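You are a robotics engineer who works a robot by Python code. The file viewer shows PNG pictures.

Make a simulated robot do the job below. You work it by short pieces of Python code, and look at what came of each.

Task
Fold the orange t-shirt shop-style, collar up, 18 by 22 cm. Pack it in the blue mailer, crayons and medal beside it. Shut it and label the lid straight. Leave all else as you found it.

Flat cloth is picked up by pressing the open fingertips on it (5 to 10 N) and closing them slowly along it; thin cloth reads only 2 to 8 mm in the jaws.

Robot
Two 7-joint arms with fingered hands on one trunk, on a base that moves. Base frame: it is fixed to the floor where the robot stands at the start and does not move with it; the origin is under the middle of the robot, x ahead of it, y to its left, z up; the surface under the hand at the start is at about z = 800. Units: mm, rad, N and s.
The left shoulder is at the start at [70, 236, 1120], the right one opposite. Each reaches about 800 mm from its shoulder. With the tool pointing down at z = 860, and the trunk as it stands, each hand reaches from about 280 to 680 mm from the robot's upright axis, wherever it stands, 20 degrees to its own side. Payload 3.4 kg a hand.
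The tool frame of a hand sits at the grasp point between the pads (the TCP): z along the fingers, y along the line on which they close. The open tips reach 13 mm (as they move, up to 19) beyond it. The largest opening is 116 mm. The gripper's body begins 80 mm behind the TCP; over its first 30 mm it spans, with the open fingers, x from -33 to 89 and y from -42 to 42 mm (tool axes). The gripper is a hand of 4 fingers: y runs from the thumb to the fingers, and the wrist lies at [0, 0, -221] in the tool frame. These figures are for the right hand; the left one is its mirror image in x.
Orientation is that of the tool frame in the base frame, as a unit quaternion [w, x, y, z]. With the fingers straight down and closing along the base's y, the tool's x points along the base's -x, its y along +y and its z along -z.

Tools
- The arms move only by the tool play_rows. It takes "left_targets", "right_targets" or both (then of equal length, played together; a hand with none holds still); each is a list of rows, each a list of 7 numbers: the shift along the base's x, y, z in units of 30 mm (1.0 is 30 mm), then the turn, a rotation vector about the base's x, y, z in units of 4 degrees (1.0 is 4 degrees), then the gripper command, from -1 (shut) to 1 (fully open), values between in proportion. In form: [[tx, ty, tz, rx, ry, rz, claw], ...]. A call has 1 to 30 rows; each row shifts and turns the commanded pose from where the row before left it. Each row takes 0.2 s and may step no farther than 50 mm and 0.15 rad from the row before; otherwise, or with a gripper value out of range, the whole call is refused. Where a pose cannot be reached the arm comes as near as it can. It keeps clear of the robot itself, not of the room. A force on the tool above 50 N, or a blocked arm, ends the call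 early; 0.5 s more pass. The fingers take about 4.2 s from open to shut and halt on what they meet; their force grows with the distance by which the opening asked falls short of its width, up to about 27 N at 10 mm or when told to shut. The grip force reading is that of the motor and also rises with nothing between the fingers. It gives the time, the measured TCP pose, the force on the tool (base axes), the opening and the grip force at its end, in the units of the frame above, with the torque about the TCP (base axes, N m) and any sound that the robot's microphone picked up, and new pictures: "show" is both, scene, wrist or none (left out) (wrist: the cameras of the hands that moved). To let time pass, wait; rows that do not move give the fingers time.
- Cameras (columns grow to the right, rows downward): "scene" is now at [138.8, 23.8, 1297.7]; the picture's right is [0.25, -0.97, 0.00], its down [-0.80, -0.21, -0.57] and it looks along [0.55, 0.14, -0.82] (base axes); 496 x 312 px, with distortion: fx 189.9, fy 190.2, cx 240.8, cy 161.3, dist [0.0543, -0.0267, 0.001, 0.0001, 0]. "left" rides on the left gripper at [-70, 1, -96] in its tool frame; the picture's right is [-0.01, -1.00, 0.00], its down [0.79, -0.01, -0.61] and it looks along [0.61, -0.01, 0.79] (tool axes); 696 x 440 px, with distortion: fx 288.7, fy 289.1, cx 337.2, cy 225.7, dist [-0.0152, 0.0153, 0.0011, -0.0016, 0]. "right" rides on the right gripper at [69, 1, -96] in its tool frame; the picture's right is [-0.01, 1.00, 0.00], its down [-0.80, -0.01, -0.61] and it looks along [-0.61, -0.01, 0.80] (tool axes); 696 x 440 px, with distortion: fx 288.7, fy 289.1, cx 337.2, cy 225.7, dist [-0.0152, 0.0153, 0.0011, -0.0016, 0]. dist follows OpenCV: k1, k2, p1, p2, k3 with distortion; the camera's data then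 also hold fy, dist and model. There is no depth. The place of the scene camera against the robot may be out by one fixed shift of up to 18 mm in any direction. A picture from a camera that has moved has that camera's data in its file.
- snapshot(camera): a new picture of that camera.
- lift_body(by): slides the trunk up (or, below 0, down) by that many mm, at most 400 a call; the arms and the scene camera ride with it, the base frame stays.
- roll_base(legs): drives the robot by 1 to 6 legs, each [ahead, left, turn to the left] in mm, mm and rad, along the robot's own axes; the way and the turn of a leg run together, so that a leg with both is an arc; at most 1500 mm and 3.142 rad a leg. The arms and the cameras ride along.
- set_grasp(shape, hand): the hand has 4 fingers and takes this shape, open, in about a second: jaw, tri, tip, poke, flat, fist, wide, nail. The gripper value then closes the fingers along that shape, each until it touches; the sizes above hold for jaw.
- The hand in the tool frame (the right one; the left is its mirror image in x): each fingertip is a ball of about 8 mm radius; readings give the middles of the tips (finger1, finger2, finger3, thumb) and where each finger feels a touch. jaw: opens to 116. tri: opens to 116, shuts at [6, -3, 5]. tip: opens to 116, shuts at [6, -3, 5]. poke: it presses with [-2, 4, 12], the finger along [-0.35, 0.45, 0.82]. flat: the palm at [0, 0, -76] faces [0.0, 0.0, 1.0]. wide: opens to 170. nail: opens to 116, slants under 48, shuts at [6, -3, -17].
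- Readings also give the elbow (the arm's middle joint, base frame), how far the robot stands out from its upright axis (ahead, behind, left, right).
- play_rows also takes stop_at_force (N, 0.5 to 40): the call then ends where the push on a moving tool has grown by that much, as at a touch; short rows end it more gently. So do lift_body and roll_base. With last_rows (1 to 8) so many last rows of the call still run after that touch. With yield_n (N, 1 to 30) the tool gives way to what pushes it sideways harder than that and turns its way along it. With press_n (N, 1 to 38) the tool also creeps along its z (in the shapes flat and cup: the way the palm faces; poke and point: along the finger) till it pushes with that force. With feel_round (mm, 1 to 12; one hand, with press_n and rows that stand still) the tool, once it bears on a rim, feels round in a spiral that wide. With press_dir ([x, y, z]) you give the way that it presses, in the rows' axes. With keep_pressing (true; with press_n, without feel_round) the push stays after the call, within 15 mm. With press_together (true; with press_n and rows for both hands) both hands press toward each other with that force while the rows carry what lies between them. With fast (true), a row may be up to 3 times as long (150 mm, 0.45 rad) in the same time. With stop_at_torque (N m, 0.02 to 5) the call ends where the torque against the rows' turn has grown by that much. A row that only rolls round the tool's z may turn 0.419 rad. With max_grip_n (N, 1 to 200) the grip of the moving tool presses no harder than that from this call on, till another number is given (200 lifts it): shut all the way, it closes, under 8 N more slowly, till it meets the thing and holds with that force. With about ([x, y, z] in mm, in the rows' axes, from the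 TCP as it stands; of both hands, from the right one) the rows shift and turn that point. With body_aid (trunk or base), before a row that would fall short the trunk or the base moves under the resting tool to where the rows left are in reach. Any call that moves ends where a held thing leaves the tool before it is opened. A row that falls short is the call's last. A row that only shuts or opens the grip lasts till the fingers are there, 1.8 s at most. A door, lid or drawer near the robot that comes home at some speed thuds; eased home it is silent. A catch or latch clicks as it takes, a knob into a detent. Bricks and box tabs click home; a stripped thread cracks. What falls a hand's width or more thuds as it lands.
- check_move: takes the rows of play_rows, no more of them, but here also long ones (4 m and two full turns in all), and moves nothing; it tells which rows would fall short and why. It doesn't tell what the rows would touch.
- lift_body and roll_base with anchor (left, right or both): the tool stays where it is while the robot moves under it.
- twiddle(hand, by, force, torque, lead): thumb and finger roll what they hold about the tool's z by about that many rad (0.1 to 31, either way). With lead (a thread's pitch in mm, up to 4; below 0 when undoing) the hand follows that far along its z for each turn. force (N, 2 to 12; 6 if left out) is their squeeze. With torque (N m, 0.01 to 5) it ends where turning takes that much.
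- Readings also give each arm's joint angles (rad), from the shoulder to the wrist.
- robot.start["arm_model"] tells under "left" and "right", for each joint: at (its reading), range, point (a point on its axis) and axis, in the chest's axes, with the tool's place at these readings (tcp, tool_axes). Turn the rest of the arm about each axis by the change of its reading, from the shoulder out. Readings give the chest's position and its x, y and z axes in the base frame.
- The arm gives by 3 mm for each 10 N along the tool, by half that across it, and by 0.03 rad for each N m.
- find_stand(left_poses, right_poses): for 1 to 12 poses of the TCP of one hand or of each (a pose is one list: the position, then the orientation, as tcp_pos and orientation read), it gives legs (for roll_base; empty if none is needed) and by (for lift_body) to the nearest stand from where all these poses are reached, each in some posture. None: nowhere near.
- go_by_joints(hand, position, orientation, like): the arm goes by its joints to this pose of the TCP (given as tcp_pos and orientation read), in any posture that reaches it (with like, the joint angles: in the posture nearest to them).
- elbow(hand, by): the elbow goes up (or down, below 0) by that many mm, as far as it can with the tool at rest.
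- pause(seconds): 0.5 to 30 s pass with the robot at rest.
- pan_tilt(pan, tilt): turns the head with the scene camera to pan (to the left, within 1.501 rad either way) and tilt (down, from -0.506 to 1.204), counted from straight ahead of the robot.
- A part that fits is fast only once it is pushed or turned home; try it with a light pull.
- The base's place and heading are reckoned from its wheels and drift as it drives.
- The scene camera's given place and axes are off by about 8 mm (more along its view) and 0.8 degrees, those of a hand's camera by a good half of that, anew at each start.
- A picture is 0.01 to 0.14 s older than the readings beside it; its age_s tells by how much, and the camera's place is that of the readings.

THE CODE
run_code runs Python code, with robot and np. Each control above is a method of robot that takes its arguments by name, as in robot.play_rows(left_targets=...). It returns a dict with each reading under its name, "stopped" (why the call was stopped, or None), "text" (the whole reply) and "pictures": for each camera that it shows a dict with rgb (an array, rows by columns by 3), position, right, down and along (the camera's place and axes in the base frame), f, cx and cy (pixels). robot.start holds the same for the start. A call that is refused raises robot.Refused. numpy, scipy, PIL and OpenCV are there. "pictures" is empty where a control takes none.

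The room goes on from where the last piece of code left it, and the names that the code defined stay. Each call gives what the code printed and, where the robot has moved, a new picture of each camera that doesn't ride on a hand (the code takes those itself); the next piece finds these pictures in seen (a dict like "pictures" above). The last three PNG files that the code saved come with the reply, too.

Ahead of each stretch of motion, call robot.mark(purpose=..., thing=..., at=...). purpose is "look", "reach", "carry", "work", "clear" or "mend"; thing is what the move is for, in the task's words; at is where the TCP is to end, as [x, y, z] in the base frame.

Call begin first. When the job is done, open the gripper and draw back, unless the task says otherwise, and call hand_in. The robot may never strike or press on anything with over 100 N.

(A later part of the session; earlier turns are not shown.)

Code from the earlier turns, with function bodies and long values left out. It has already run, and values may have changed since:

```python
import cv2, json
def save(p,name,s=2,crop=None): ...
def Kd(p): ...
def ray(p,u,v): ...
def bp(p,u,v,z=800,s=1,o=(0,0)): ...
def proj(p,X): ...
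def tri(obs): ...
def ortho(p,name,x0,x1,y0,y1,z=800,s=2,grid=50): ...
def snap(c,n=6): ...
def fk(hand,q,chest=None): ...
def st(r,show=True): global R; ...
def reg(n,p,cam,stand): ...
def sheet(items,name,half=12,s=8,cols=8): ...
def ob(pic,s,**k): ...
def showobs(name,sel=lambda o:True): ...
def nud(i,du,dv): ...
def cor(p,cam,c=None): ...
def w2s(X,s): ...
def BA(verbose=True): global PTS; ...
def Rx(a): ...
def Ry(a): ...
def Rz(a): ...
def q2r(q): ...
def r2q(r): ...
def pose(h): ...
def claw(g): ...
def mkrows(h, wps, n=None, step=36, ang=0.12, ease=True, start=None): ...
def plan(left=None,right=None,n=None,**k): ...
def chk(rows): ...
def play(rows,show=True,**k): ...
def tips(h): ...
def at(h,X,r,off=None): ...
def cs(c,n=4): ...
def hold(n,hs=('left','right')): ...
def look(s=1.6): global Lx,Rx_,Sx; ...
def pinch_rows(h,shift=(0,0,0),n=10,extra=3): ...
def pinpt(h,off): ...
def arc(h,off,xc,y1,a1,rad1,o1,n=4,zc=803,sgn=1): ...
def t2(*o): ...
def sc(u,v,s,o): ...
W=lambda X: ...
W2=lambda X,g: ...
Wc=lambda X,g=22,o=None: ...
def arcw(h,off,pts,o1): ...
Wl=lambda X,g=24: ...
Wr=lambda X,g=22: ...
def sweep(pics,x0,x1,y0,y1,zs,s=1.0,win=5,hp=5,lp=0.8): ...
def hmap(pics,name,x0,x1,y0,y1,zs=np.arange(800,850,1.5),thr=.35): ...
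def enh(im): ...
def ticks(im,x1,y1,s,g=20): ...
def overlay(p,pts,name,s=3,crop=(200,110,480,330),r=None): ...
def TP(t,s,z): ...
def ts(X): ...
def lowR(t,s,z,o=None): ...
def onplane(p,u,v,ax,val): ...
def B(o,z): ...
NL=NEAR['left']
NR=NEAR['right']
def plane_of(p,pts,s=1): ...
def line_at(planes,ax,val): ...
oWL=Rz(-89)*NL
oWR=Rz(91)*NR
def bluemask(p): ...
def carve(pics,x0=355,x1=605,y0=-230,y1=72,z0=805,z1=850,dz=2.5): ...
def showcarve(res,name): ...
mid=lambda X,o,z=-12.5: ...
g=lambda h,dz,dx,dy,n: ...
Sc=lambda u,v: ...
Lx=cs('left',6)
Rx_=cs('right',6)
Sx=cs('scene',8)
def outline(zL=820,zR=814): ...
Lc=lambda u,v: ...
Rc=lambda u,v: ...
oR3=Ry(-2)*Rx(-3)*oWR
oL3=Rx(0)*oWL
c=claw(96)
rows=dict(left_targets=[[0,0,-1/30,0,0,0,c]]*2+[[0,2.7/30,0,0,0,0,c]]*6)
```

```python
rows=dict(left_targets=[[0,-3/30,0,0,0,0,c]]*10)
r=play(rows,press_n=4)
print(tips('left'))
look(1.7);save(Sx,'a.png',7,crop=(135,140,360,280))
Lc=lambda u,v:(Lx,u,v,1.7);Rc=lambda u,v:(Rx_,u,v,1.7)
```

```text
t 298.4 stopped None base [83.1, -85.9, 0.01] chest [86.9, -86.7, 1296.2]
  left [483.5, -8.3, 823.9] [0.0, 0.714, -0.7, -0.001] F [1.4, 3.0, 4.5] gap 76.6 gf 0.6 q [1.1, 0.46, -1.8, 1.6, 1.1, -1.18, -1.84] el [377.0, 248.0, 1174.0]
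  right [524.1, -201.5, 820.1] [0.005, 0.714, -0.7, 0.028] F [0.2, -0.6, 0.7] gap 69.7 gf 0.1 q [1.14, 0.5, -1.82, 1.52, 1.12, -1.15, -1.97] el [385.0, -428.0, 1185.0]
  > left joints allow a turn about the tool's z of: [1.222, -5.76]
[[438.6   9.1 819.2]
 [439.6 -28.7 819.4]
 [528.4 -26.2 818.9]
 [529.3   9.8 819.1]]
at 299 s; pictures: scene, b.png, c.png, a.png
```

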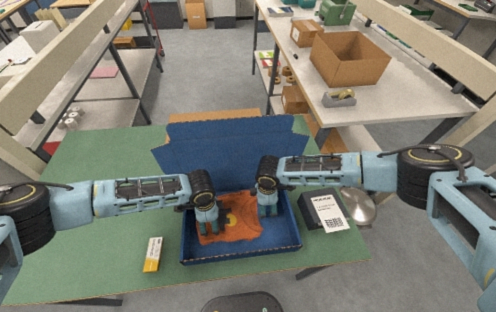

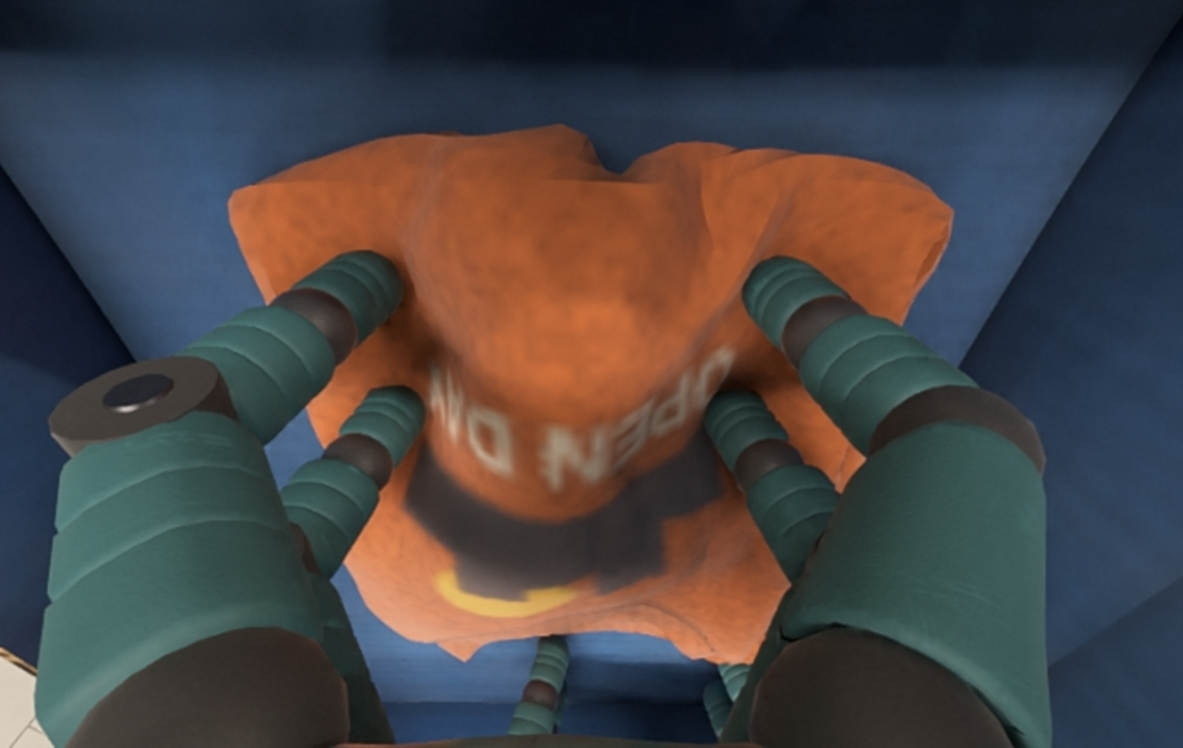

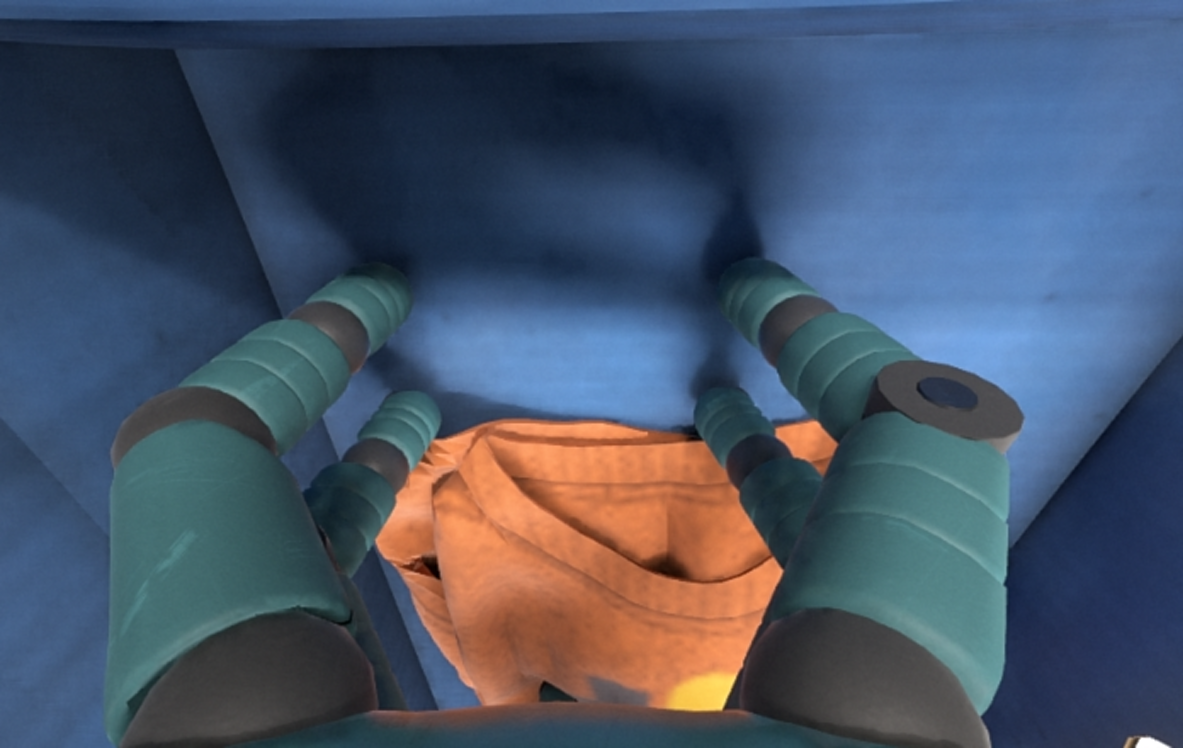

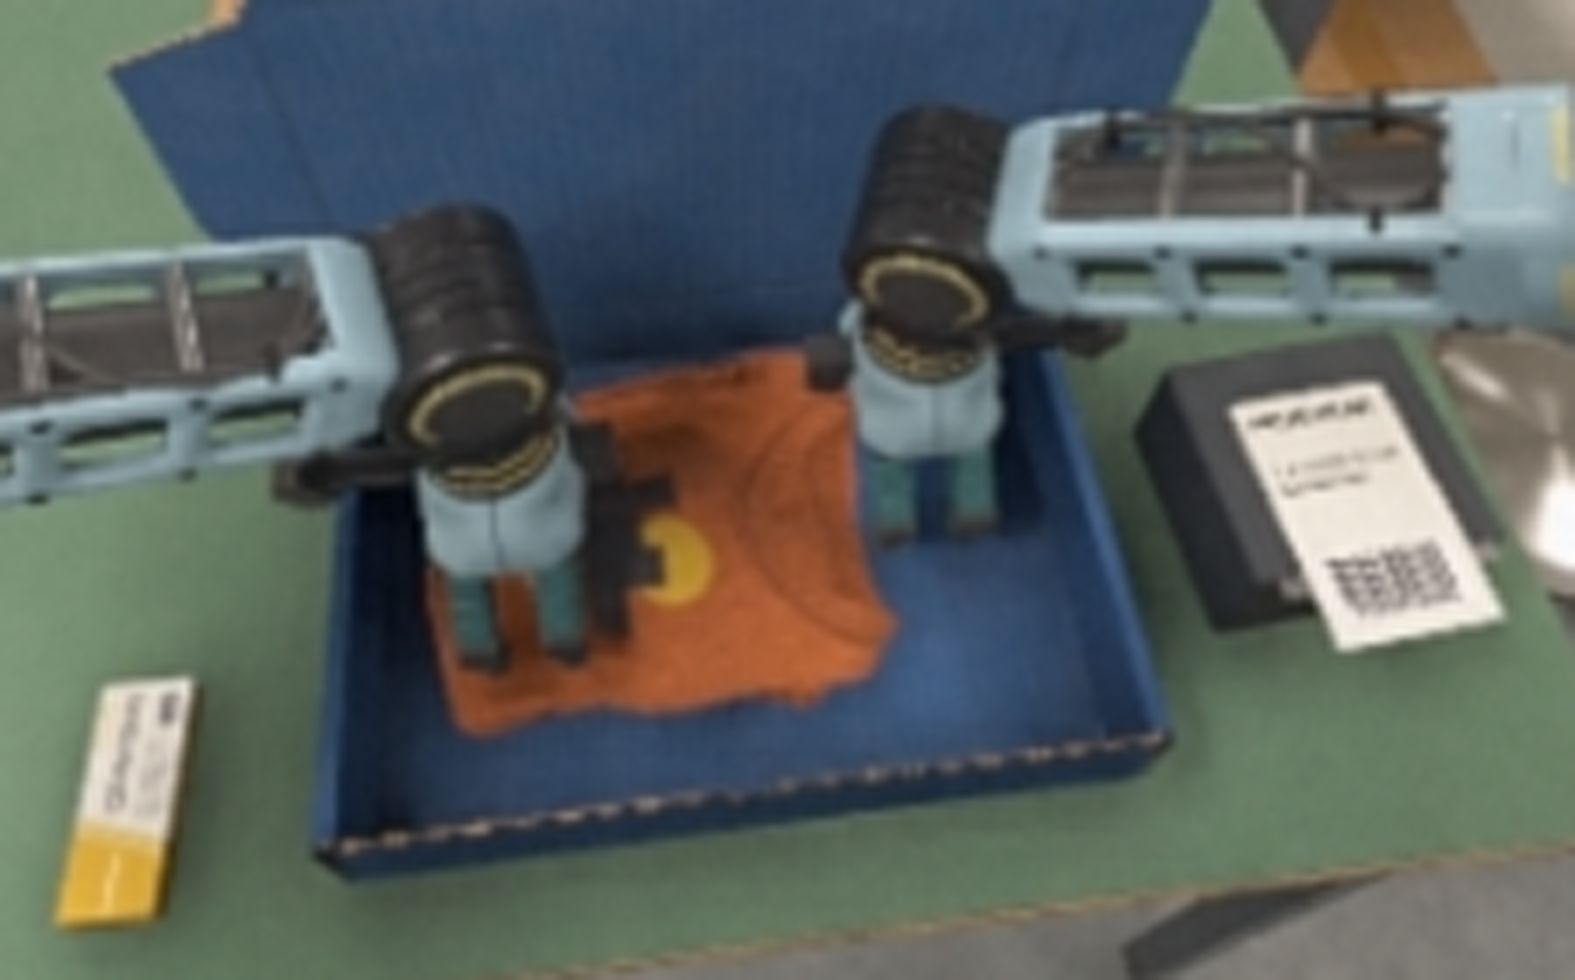

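```python
n=8
rows=dict(left_targets=[[0,0,(2.2/30/2 if i<2 else 0),0,0,0,claw(104)] for i in range(n)])
r=play(rows)
print(tips('left'))
look(1.7);save(Sx,'a.png',7,crop=(135,140,360,280))
```

```text
t 301.0 stopped None base [83.1, -85.9, 0.01] chest [87.1, -87.0, 1296.2]
  left [483.3, -9.5, 825.1] [0.001, 0.714, -0.7, -0.001] F [0.3, 0.4, 1.6] gap 85.1 gf 1.1 q [1.1, 0.46, -1.79, 1.61, 1.1, -1.18, -1.84] el [377.0, 248.0, 1174.0]
  right [524.1, -201.7, 820.1] [0.005, 0.714, -0.7, 0.028] F [0.4, -0.7, 0.5] gap 69.7 gf 0.1 q [1.14, 0.5, -1.82, 1.52, 1.12, -1.15, -1.97] el [385.0, -428.0, 1185.0]
  > left joints allow a turn about the tool's z of: [1.222, -5.76]
[[434.7   8.3 820.3]
 [435.9 -29.8 819.8]
 [532.  -27.4 820. ]
 [533.3   9.9 819.7]]
at 301 s; pictures: scene, b.png, c.png, a.png
```

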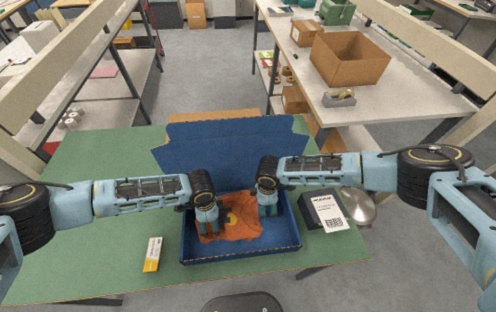

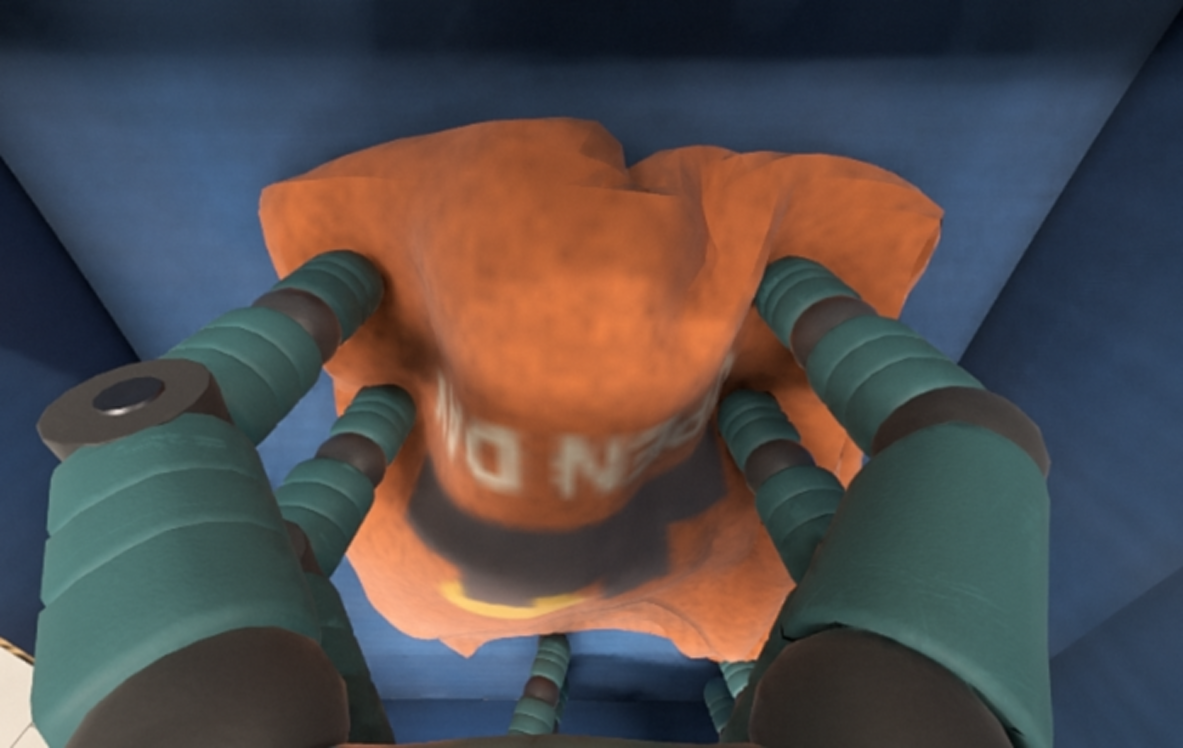

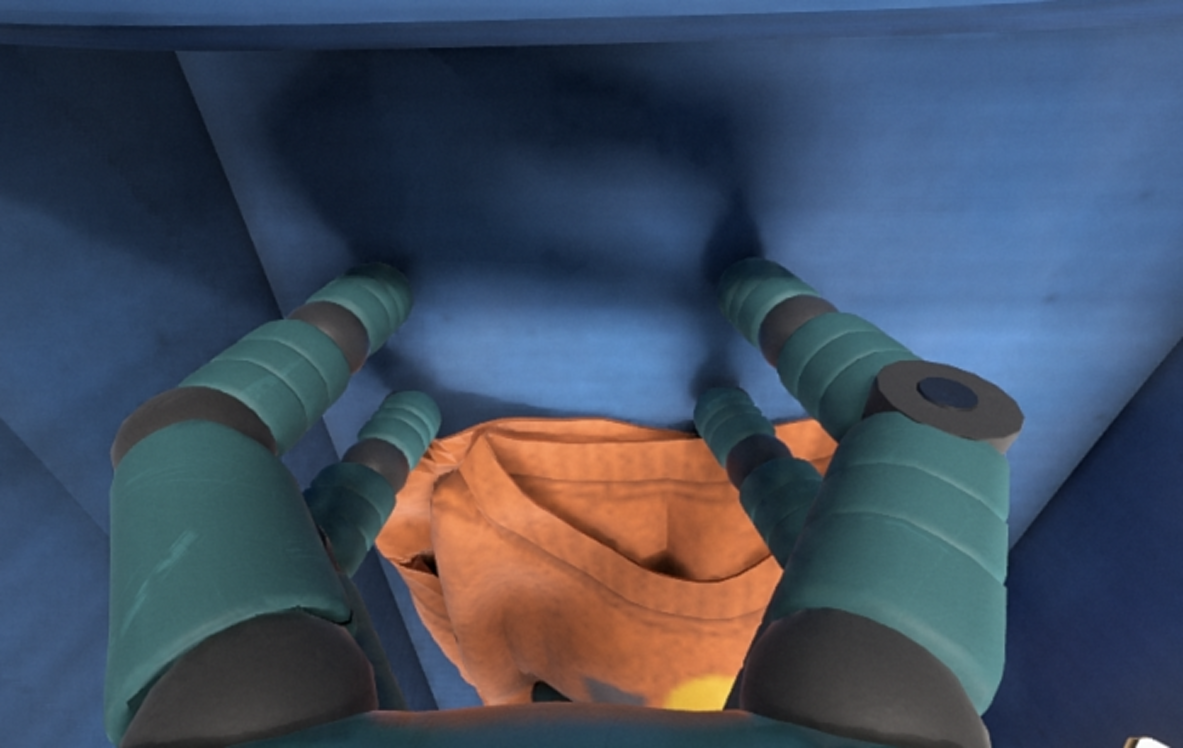

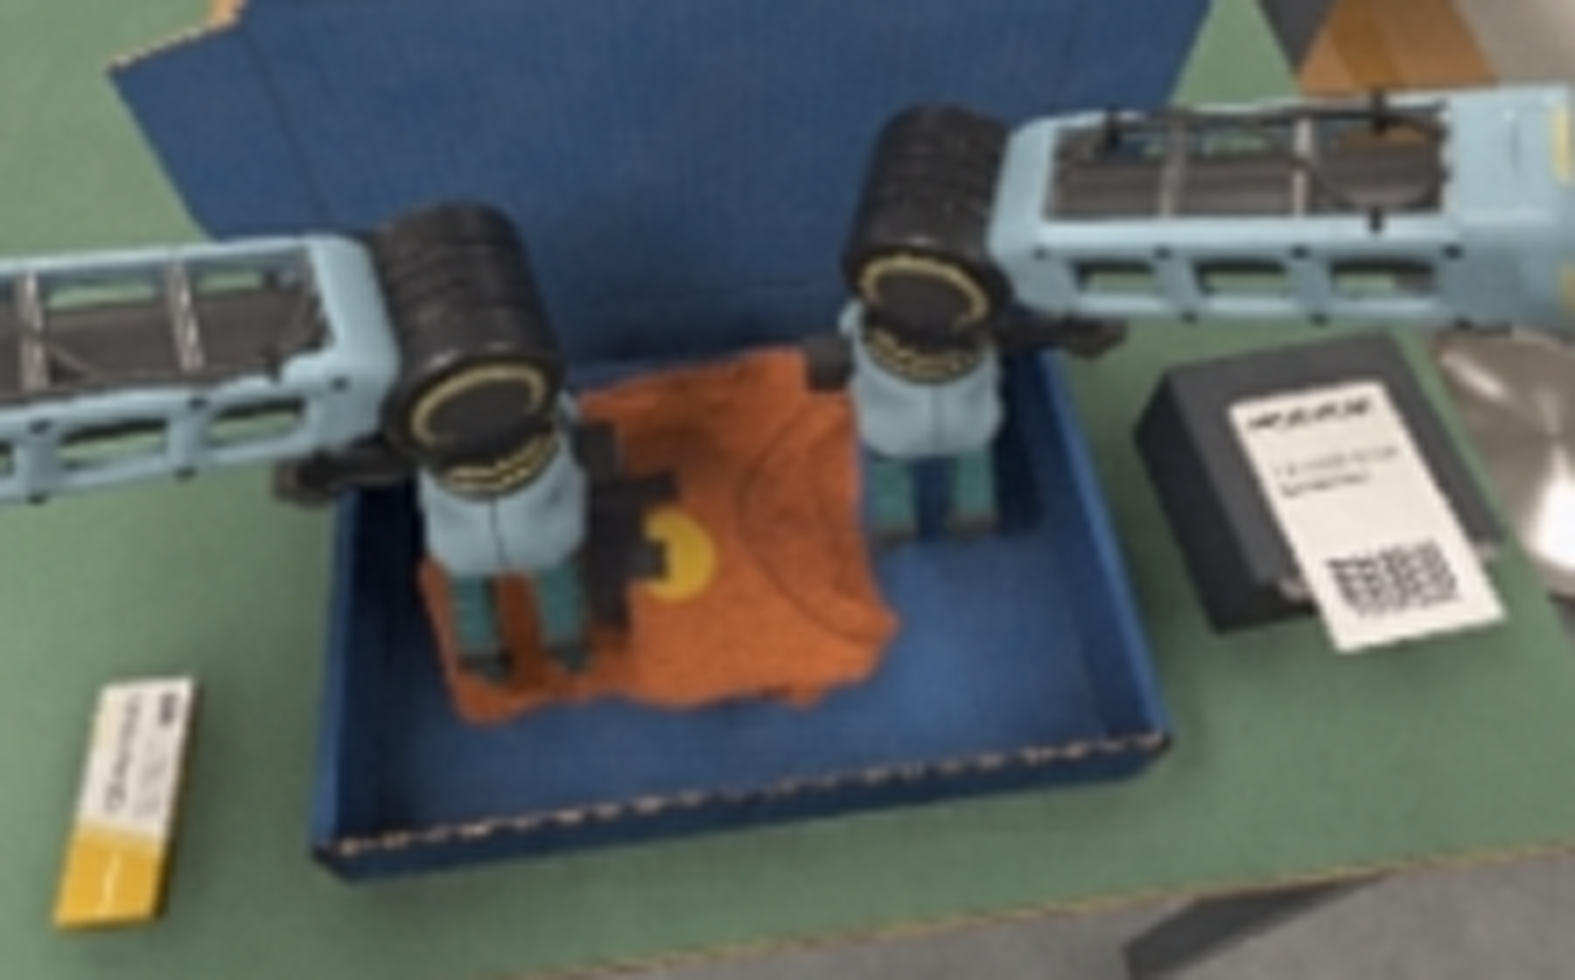

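```python
robot.mark(purpose='mend',thing='orange t-shirt',at=[483.,-9.,890.])
rows=dict(left_targets=[[0,0,-0.5/30,0,0,0,1.]]+[[0,(0.3 if i%2 else -0.3)/30,0,0,0,0,1.] for i in range(4)]+[[0,0,z/30,0,0,0,1.] for z in (6,14,18,18,10)],
          right_targets=[[0,0,0,0,0,0,claw(70)]]*4+[[0,-6/30,2/30,0,0,0,claw(70)]]+[[-2/30,0,z/30,0,0,0,claw(70)] for z in (10,18,18,18,10)])
r=play(rows)
Lx=cs('left',6);Rx_=cs('right',6);Sx=cs('scene',8)
save(Lx,'a.png',1.7);save(Rx_,'b.png',1.7);save(Sx,'c.png',7,crop=(135,140,360,280))
```

```text
t 304.5 stopped None base [83.1, -85.9, 0.01] chest [87.4, -87.0, 1296.2]
  left [483.2, -8.6, 890.6] [0.001, 0.714, -0.7, -0.001] F [0.9, 0.1, -0.6] gap 115.9 gf 0.1 q [1.2, 0.53, -1.73, 1.78, 1.18, -1.31, -1.81] el [382.0, 266.0, 1202.0]
  right [514.3, -208.0, 896.4] [0.005, 0.713, -0.7, 0.028] F [-0.3, 0.2, 1.0] gap 69.9 gf 0.1 q [1.26, 0.63, -1.76, 1.78, 1.18, -1.3, -1.92] el [382.0, -459.0, 1219.0]
  > left joints allow a turn about the tool's z of: [1.222, -5.76]
  > right joints allow a turn about the tool's z of: [5.934, -1.047]
at 305 s; pictures: scene, a.png, b.png, c.png
```

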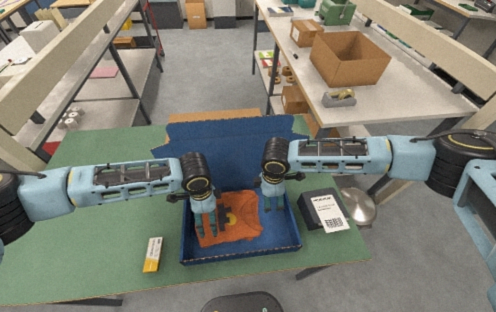

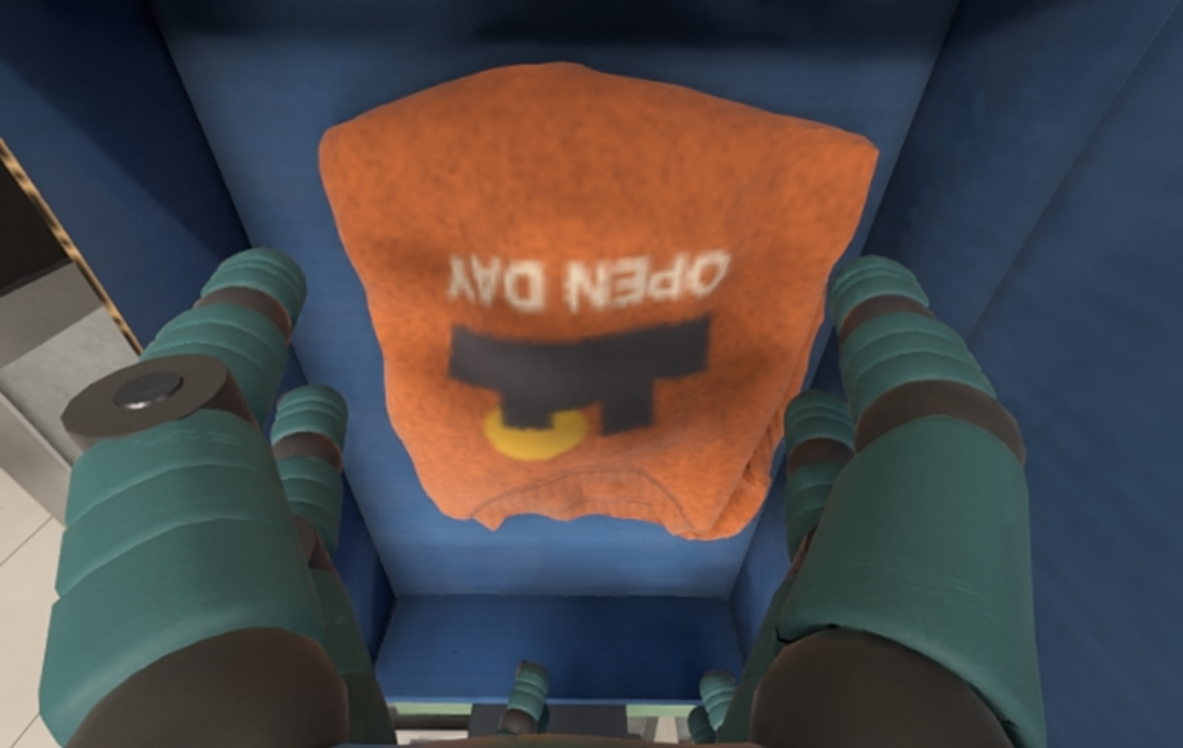

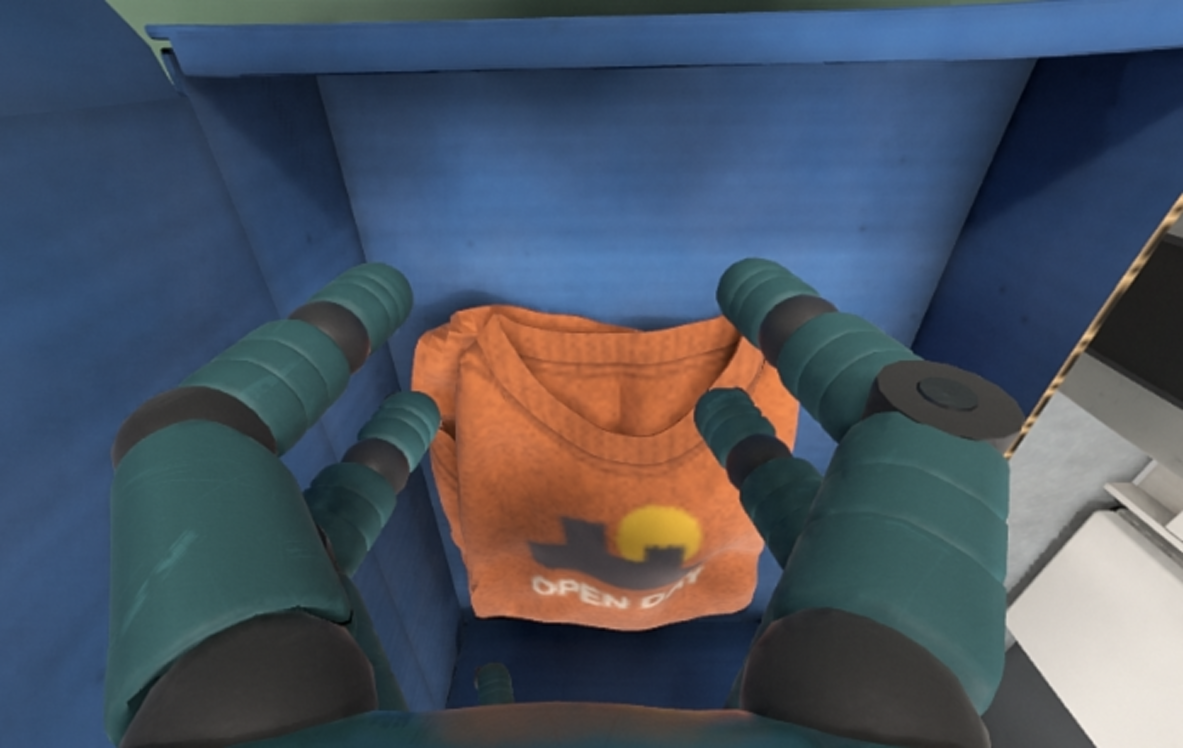

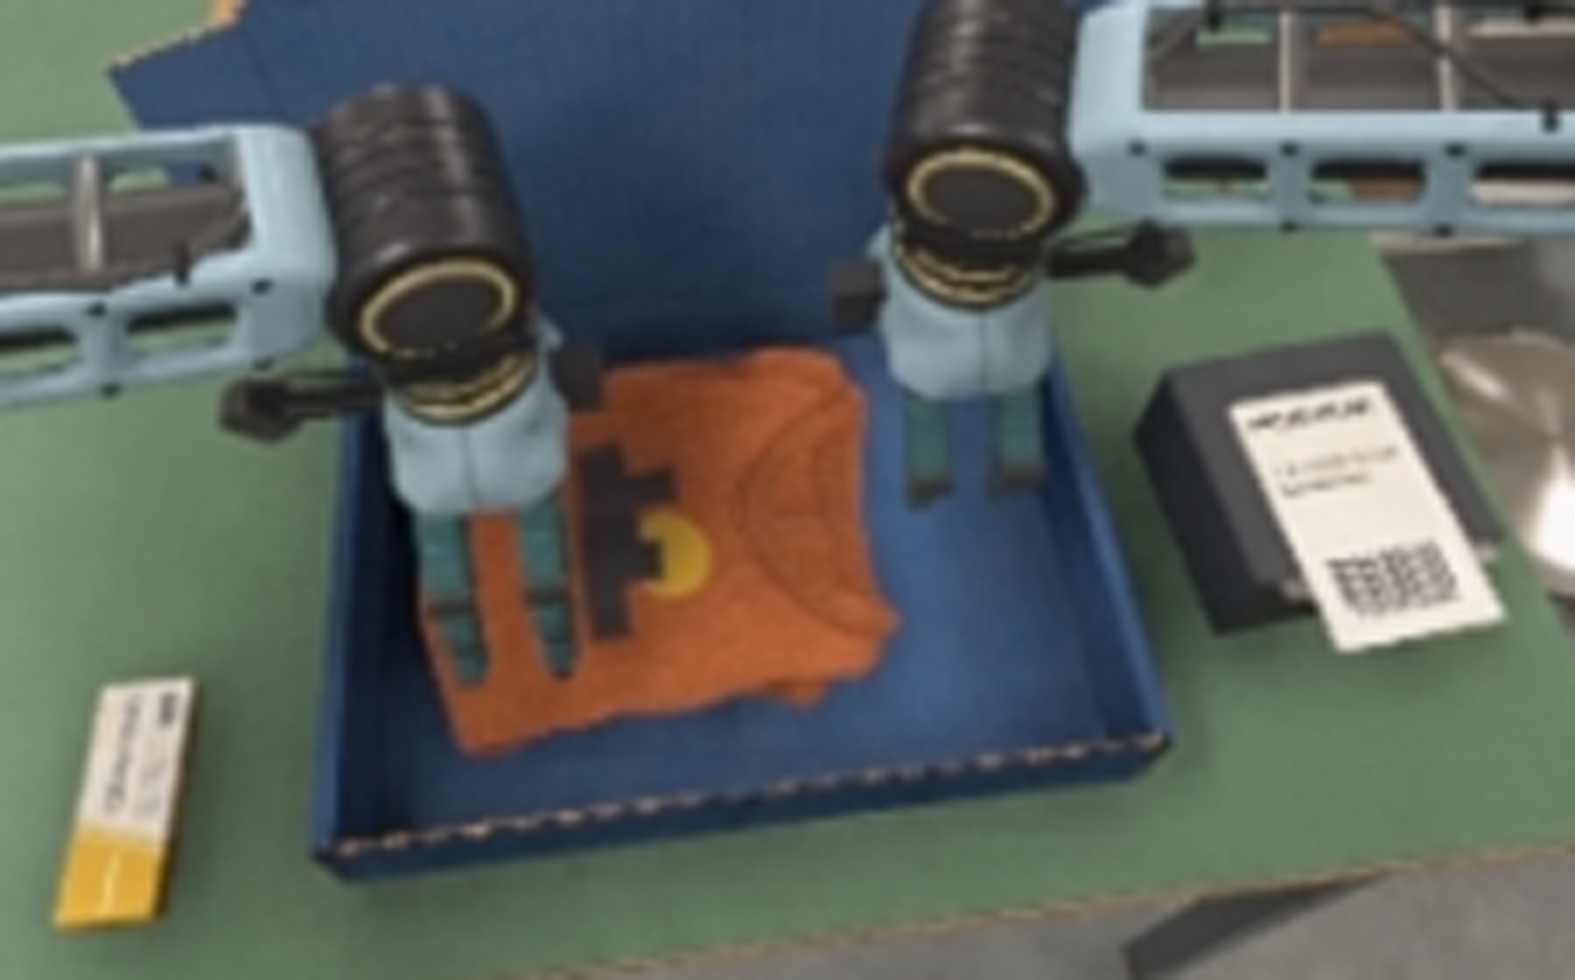

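```python
Lc=lambda u,v:(Lx,u,v,1.7);Rc=lambda u,v:(Rx_,u,v,1.7);Sc=lambda u,v:(Sx,*sc(u,v,7,(135,140)))
for zL,zR in ((817,810),(822,814),(827,818)):
    P=[B(Lc(*q),zL) for q in [(319,155),(325,130),(400,95),(500,66),(560,62),(690,90),(810,120),(879,150),(858,220),(330,200),(365,290),(388,410)]]
    P+=[B(Rc(*q),zR) for q in [(495,305),(457,312),(417,340),(412,385),(430,470),(600,322),(715,318),(800,405)]]
    P+=[B(Sc(*q),zR) for q in [(898,622),(875,668),(812,704),(700,705),(600,725)]]
    P=np.array(P)[:,:2];print(cv2.minAreaRect(P.astype(np.float32)),P.min(0),P.max(0))
    if zL==822: print(np.round(P).tolist())
print(tri([Lc(879,150),Rc(476,615)]),tri([Lc(322,135),Rc(748,606)]),tri([Lc(494,531),Sc(898,622)]))
H,Q=hmap([Lx,Rx_,Sx],'a.png',355,610,-210,75,zs=np.arange(800,880,1.5))
```

```text
((495.52630615234375, -68.39501953125), (188.49278259277344, 231.59707641601562), 0.6762102246284485) [ 400.4 -183.6] [590.   47.2]
((495.6453857421875, -69.05640411376953), (185.15383911132812, 233.2375030517578), 0.20131954550743103) [ 402.8 -185.5] [588.3  47.5]
[[403.0, 21.0], [407.0, 28.0], [431.0, 38.0], [461.0, 46.0], [478.0, 48.0], [515.0, 42.0], [552.0, 36.0], [576.0, 28.0], [578.0, 6.0], [403.0, 7.0], [407.0, -25.0], [404.0, -83.0], [546.0, -186.0], [562.0, -182.0], [581.0, -169.0], [588.0, -145.0], [588.0, -91.0], [502.0, -178.0], [455.0, -181.0], [409.0, -137.0], [436.0, -181.0], [416.0, -167.0], [403.0, -135.0], [408.0, -83.0], [404.0, -37.0]]
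((494.67822265625, -69.64762115478516), (234.88348388671875, 183.95150756835938), 89.64813232421875) [ 402.3 -187.4] [586.5  47.9]
(array([575.8,  28.3, 823.2]), [0.1, 0.1]) (array([401.1,  24.9, 814.4]), [0.9, 0.9]) (array([ 439.9, -182.8,  810.3]), [2.6, 2.6])
at 305 s; pictures: a.png
```

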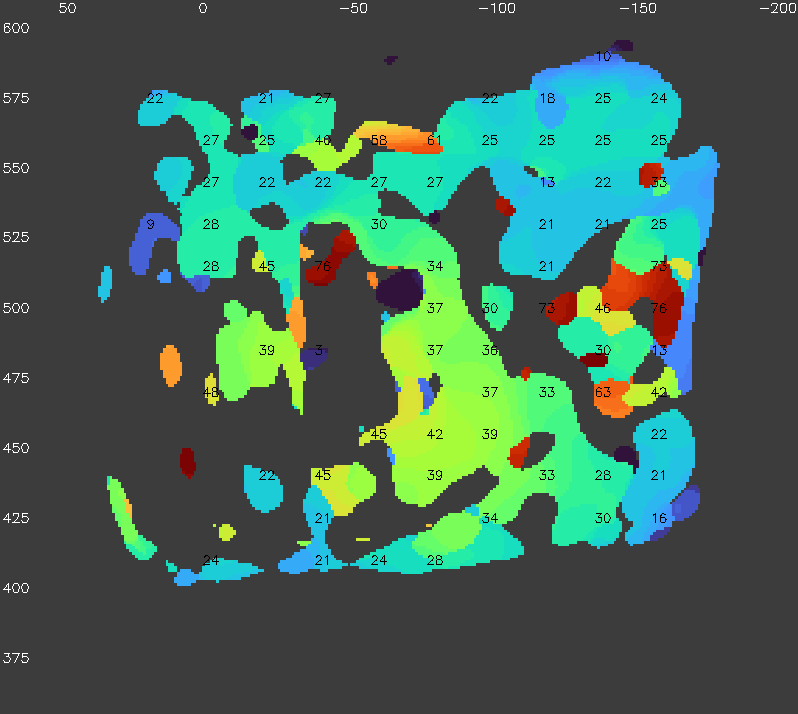

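```python
SHIRT=dict(S=Sx,L=Lx,R=Rx_)
print('crayons top',[B(Sc(*q),818).tolist() for q in [(103,684),(191,678),(152,917),(53,922)]])
oCr=Rz(-90)*NL;oMd=Rz(90)*NR
rows=plan(left=[((470,30,950),oCr,116),((400,168,985),oCr,116)],right=[((508,-260,965),oMd,70),((515,-380,990),oMd,70),((590,-450,992),oMd,70),((676,-452,985),oMd,70)])
chk(rows);
```

```text
crayons top [[445.1, 191.0, 818.0], [443.4, 151.3, 818.0], [347.4, 152.0, 818.0], [350.0, 192.6, 818.0]]
check 13 rows: every row is in reach
left fingertips at the last pose, as now bent (base frame): [[334.0, 186.0, 980.0], [334.0, 148.0, 980.0], [466.0, 148.0, 980.0], [466.0, 186.0, 980.0]]
right fingertips at the last pose, as now bent (base frame): [[633.0, -471.0, 980.0], [633.0, -433.0, 980.0], [719.0, -433.0, 980.0], [719.0, -471.0, 980.0]]
at 305 s; pictures: scene
```

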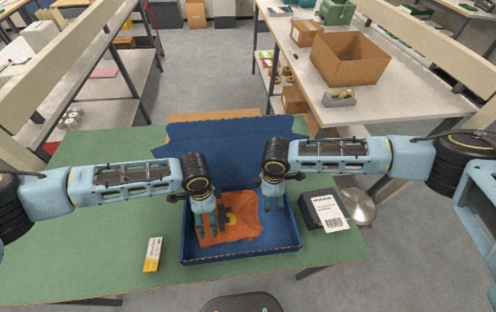

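```python
robot.mark(purpose='reach',thing='crayons',at=[397.,171.,812.])
rows=plan(left=[((470,30,950),oCr,116),((398,170,985),oCr,116)],right=[((508,-260,965),oMd,70),((515,-380,990),oMd,70),((590,-450,992),oMd,70),((676,-452,985),oMd,70)],n=15)
r=play(rows,False)
R_hi=cs('right',4);L_hi=cs('left',4)
r=st(robot.lift_body(by=-100))
Lx=cs('left',6);Rx_=cs('right',6);Sx=cs('scene',8)
save(Lx,'a.png',1.9);save(Rx_,'b.png',1.9);save(Sx,'c.png',3)
```

```text
t 310.1 stopped None base [83.1, -85.9, 0.01] chest [86.6, -86.9, 1196.4]
  left [397.7, 169.1, 885.8] [0.001, 0.707, -0.707, 0.001] F [0.9, 0.2, 0.4] gap 115.9 gf 0.1 q [1.34, 1.38, -1.7, 2.41, 1.28, -1.37, -2.08] el [226.0, 414.0, 1175.0]
  right [675.7, -452.4, 885.1] [0.001, 0.708, -0.706, 0.002] F [0.3, -0.2, 0.7] gap 69.9 gf 0.0 q [1.43, 0.75, -1.62, 0.95, 1.57, -1.38, -2.93] el [375.0, -486.0, 1163.0]
at 310 s; pictures: scene, a.png, b.png, c.png
```

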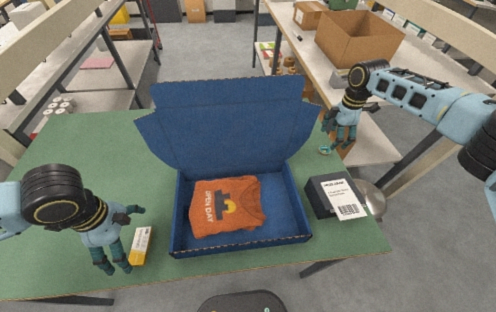

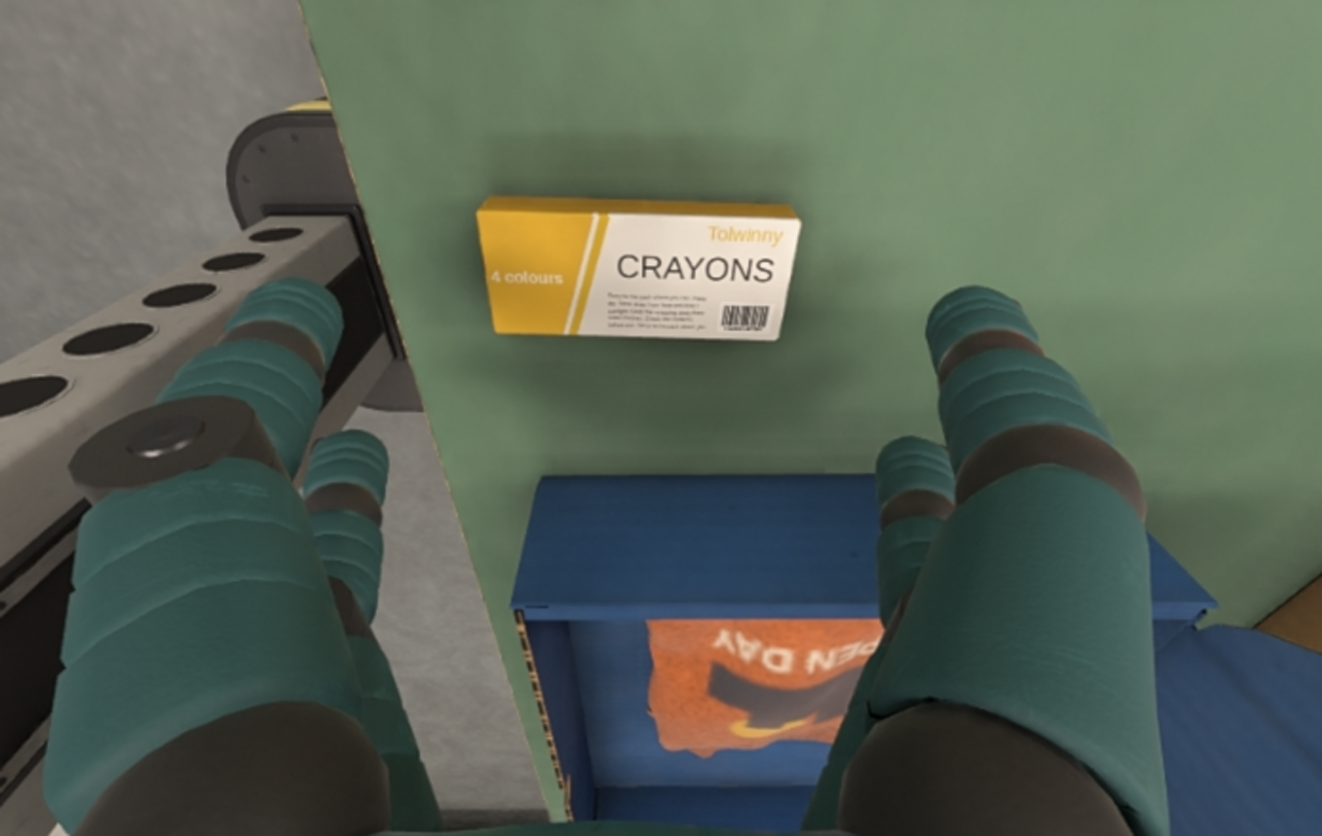

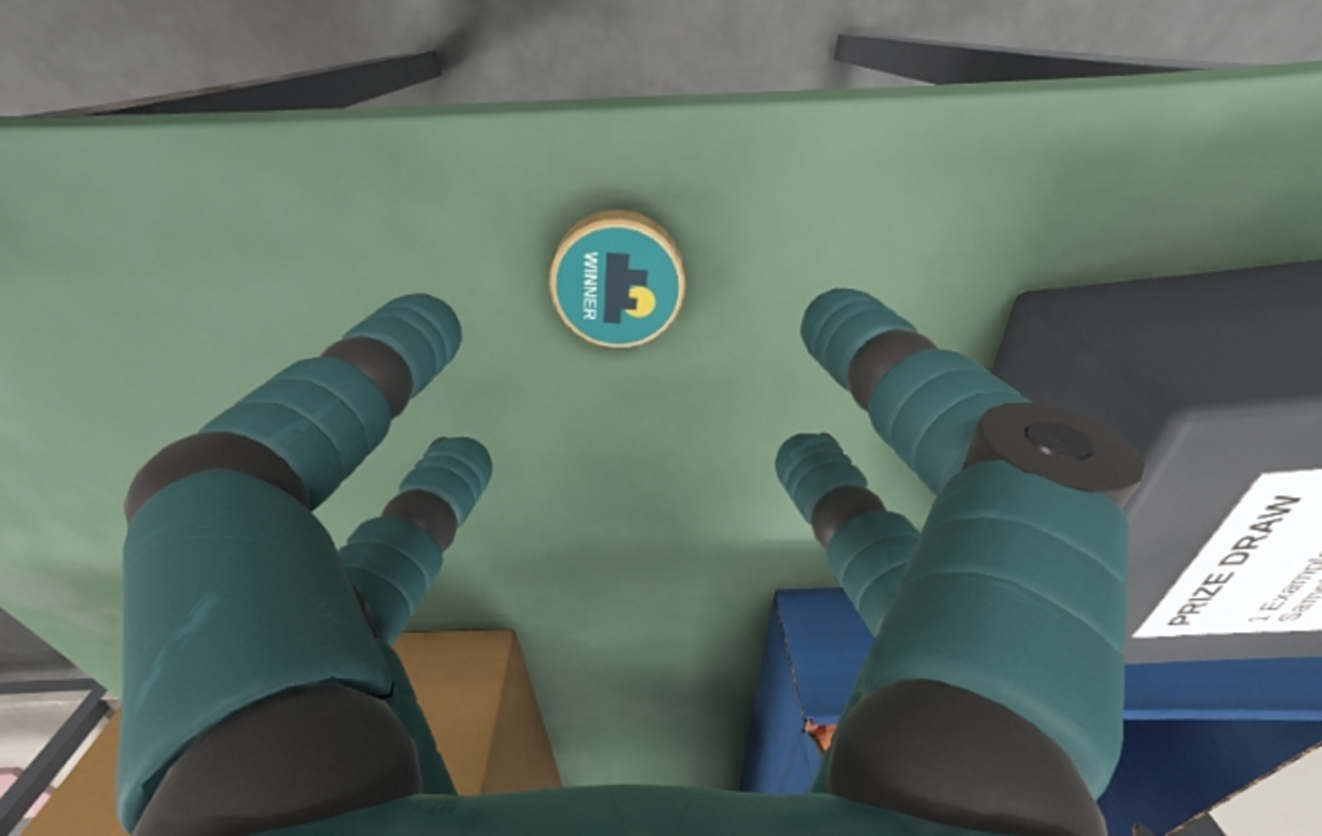

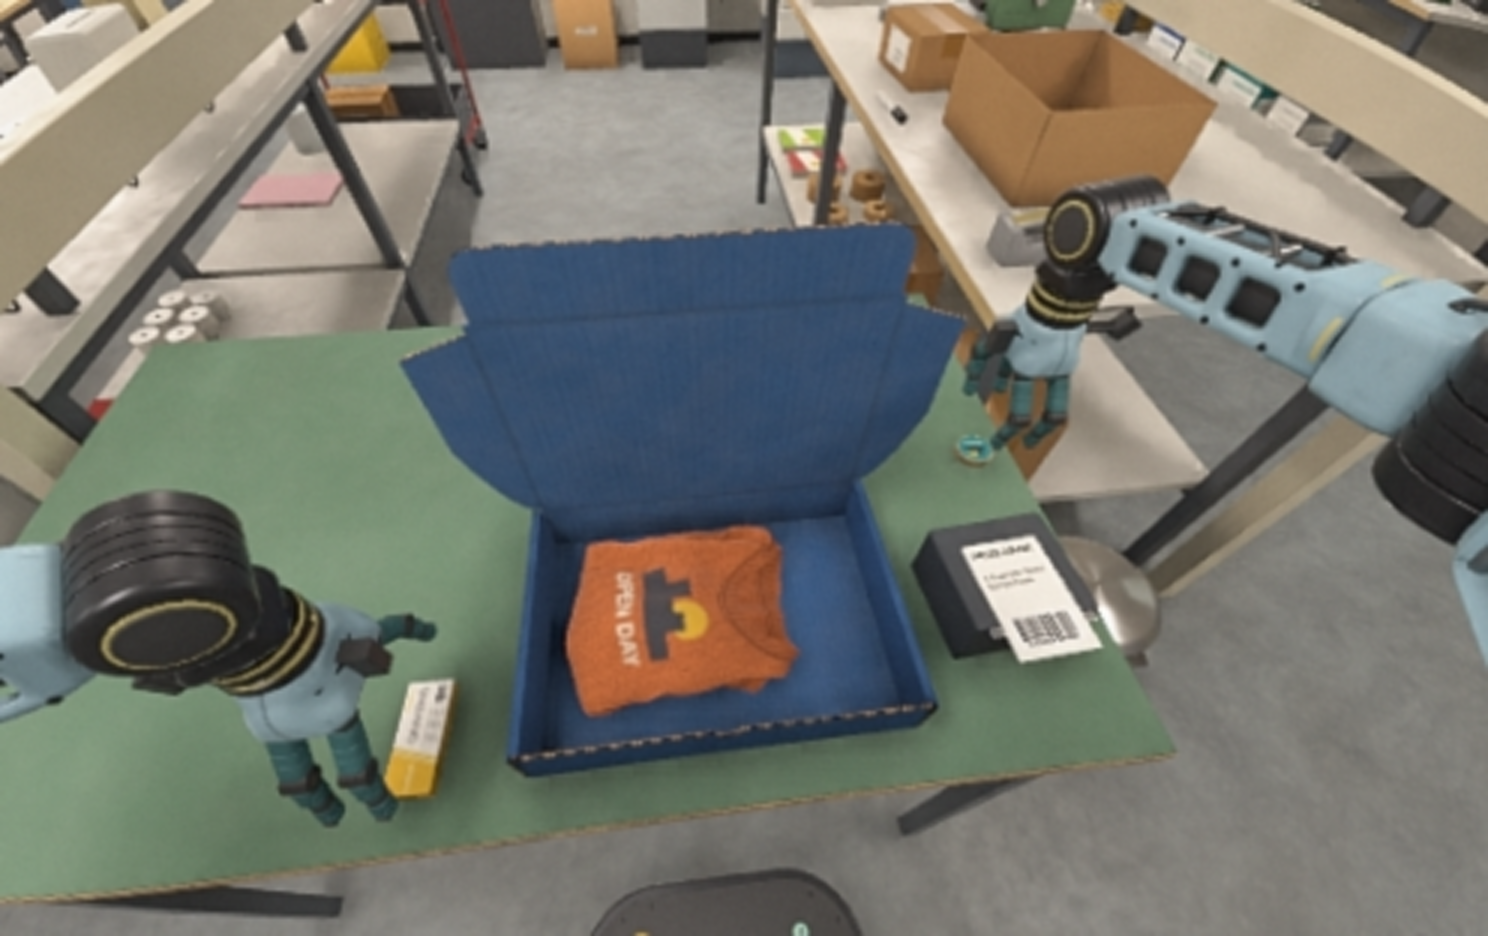

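```python
SL=cs('scene',16);LCr=Lx;RMd=Rx_
save(Lx,'a.png',6,crop=(235,90,440,195));save(Rx_,'b.png',10,crop=(275,100,375,195))
Lc=lambda u,v:(Lx,u,v,1.9);Rc=lambda u,v:(Rx_,u,v,1.9)
print('bottom edge',B(Lc(488,196),801.5),B(Lc(792,205),801.5))
for z in (815,817,819): print(z,[B(Lc(*q),z).tolist() for q in [(477,211),(801,220),(778,340),(496,333)]])
print(tri([Lc(778,340),(SL,453,679,3)]),tri([Lc(496,333),(SL,433,793,3)]))
for z in (808,811,814): print(z,[B(Rc(*q),z).tolist() for q in [(617,218),(617,348),(550,283),(685,283)]])
print('medal bottom',B(Rc(617,208),801.5))
```

```text
bottom edge [349.7 190.3 801.5] [444.9 189.  801.5]
815 [[349.4, 189.6, 815.0], [444.7, 188.4, 815.0], [444.4, 148.6, 815.0], [349.1, 149.8, 815.0]]
817 [[350.0, 190.2, 817.0], [444.2, 189.0, 817.0], [443.8, 149.7, 817.0], [349.7, 150.9, 817.0]]
819 [[350.6, 190.7, 819.0], [443.6, 189.6, 819.0], [443.2, 150.8, 819.0], [350.3, 152.0, 819.0]]
(array([443.4, 150.3, 818.1]), [0.1, 0.1]) (array([348.8, 149.7, 814.5]), [0.2, 0.2])
808 [[679.3, -471.7, 808.0], [681.3, -426.2, 808.0], [702.5, -451.0, 808.0], [657.5, -450.2, 808.0]]
811 [[679.1, -472.5, 811.0], [681.1, -427.8, 811.0], [701.9, -452.2, 811.0], [657.8, -451.4, 811.0]]
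814 [[679.0, -473.4, 814.0], [680.9, -429.5, 814.0], [701.4, -453.4, 814.0], [658.0, -452.6, 814.0]]
medal bottom [ 679.4 -472.9  801.5]
at 310 s; pictures: a.png, b.png
```

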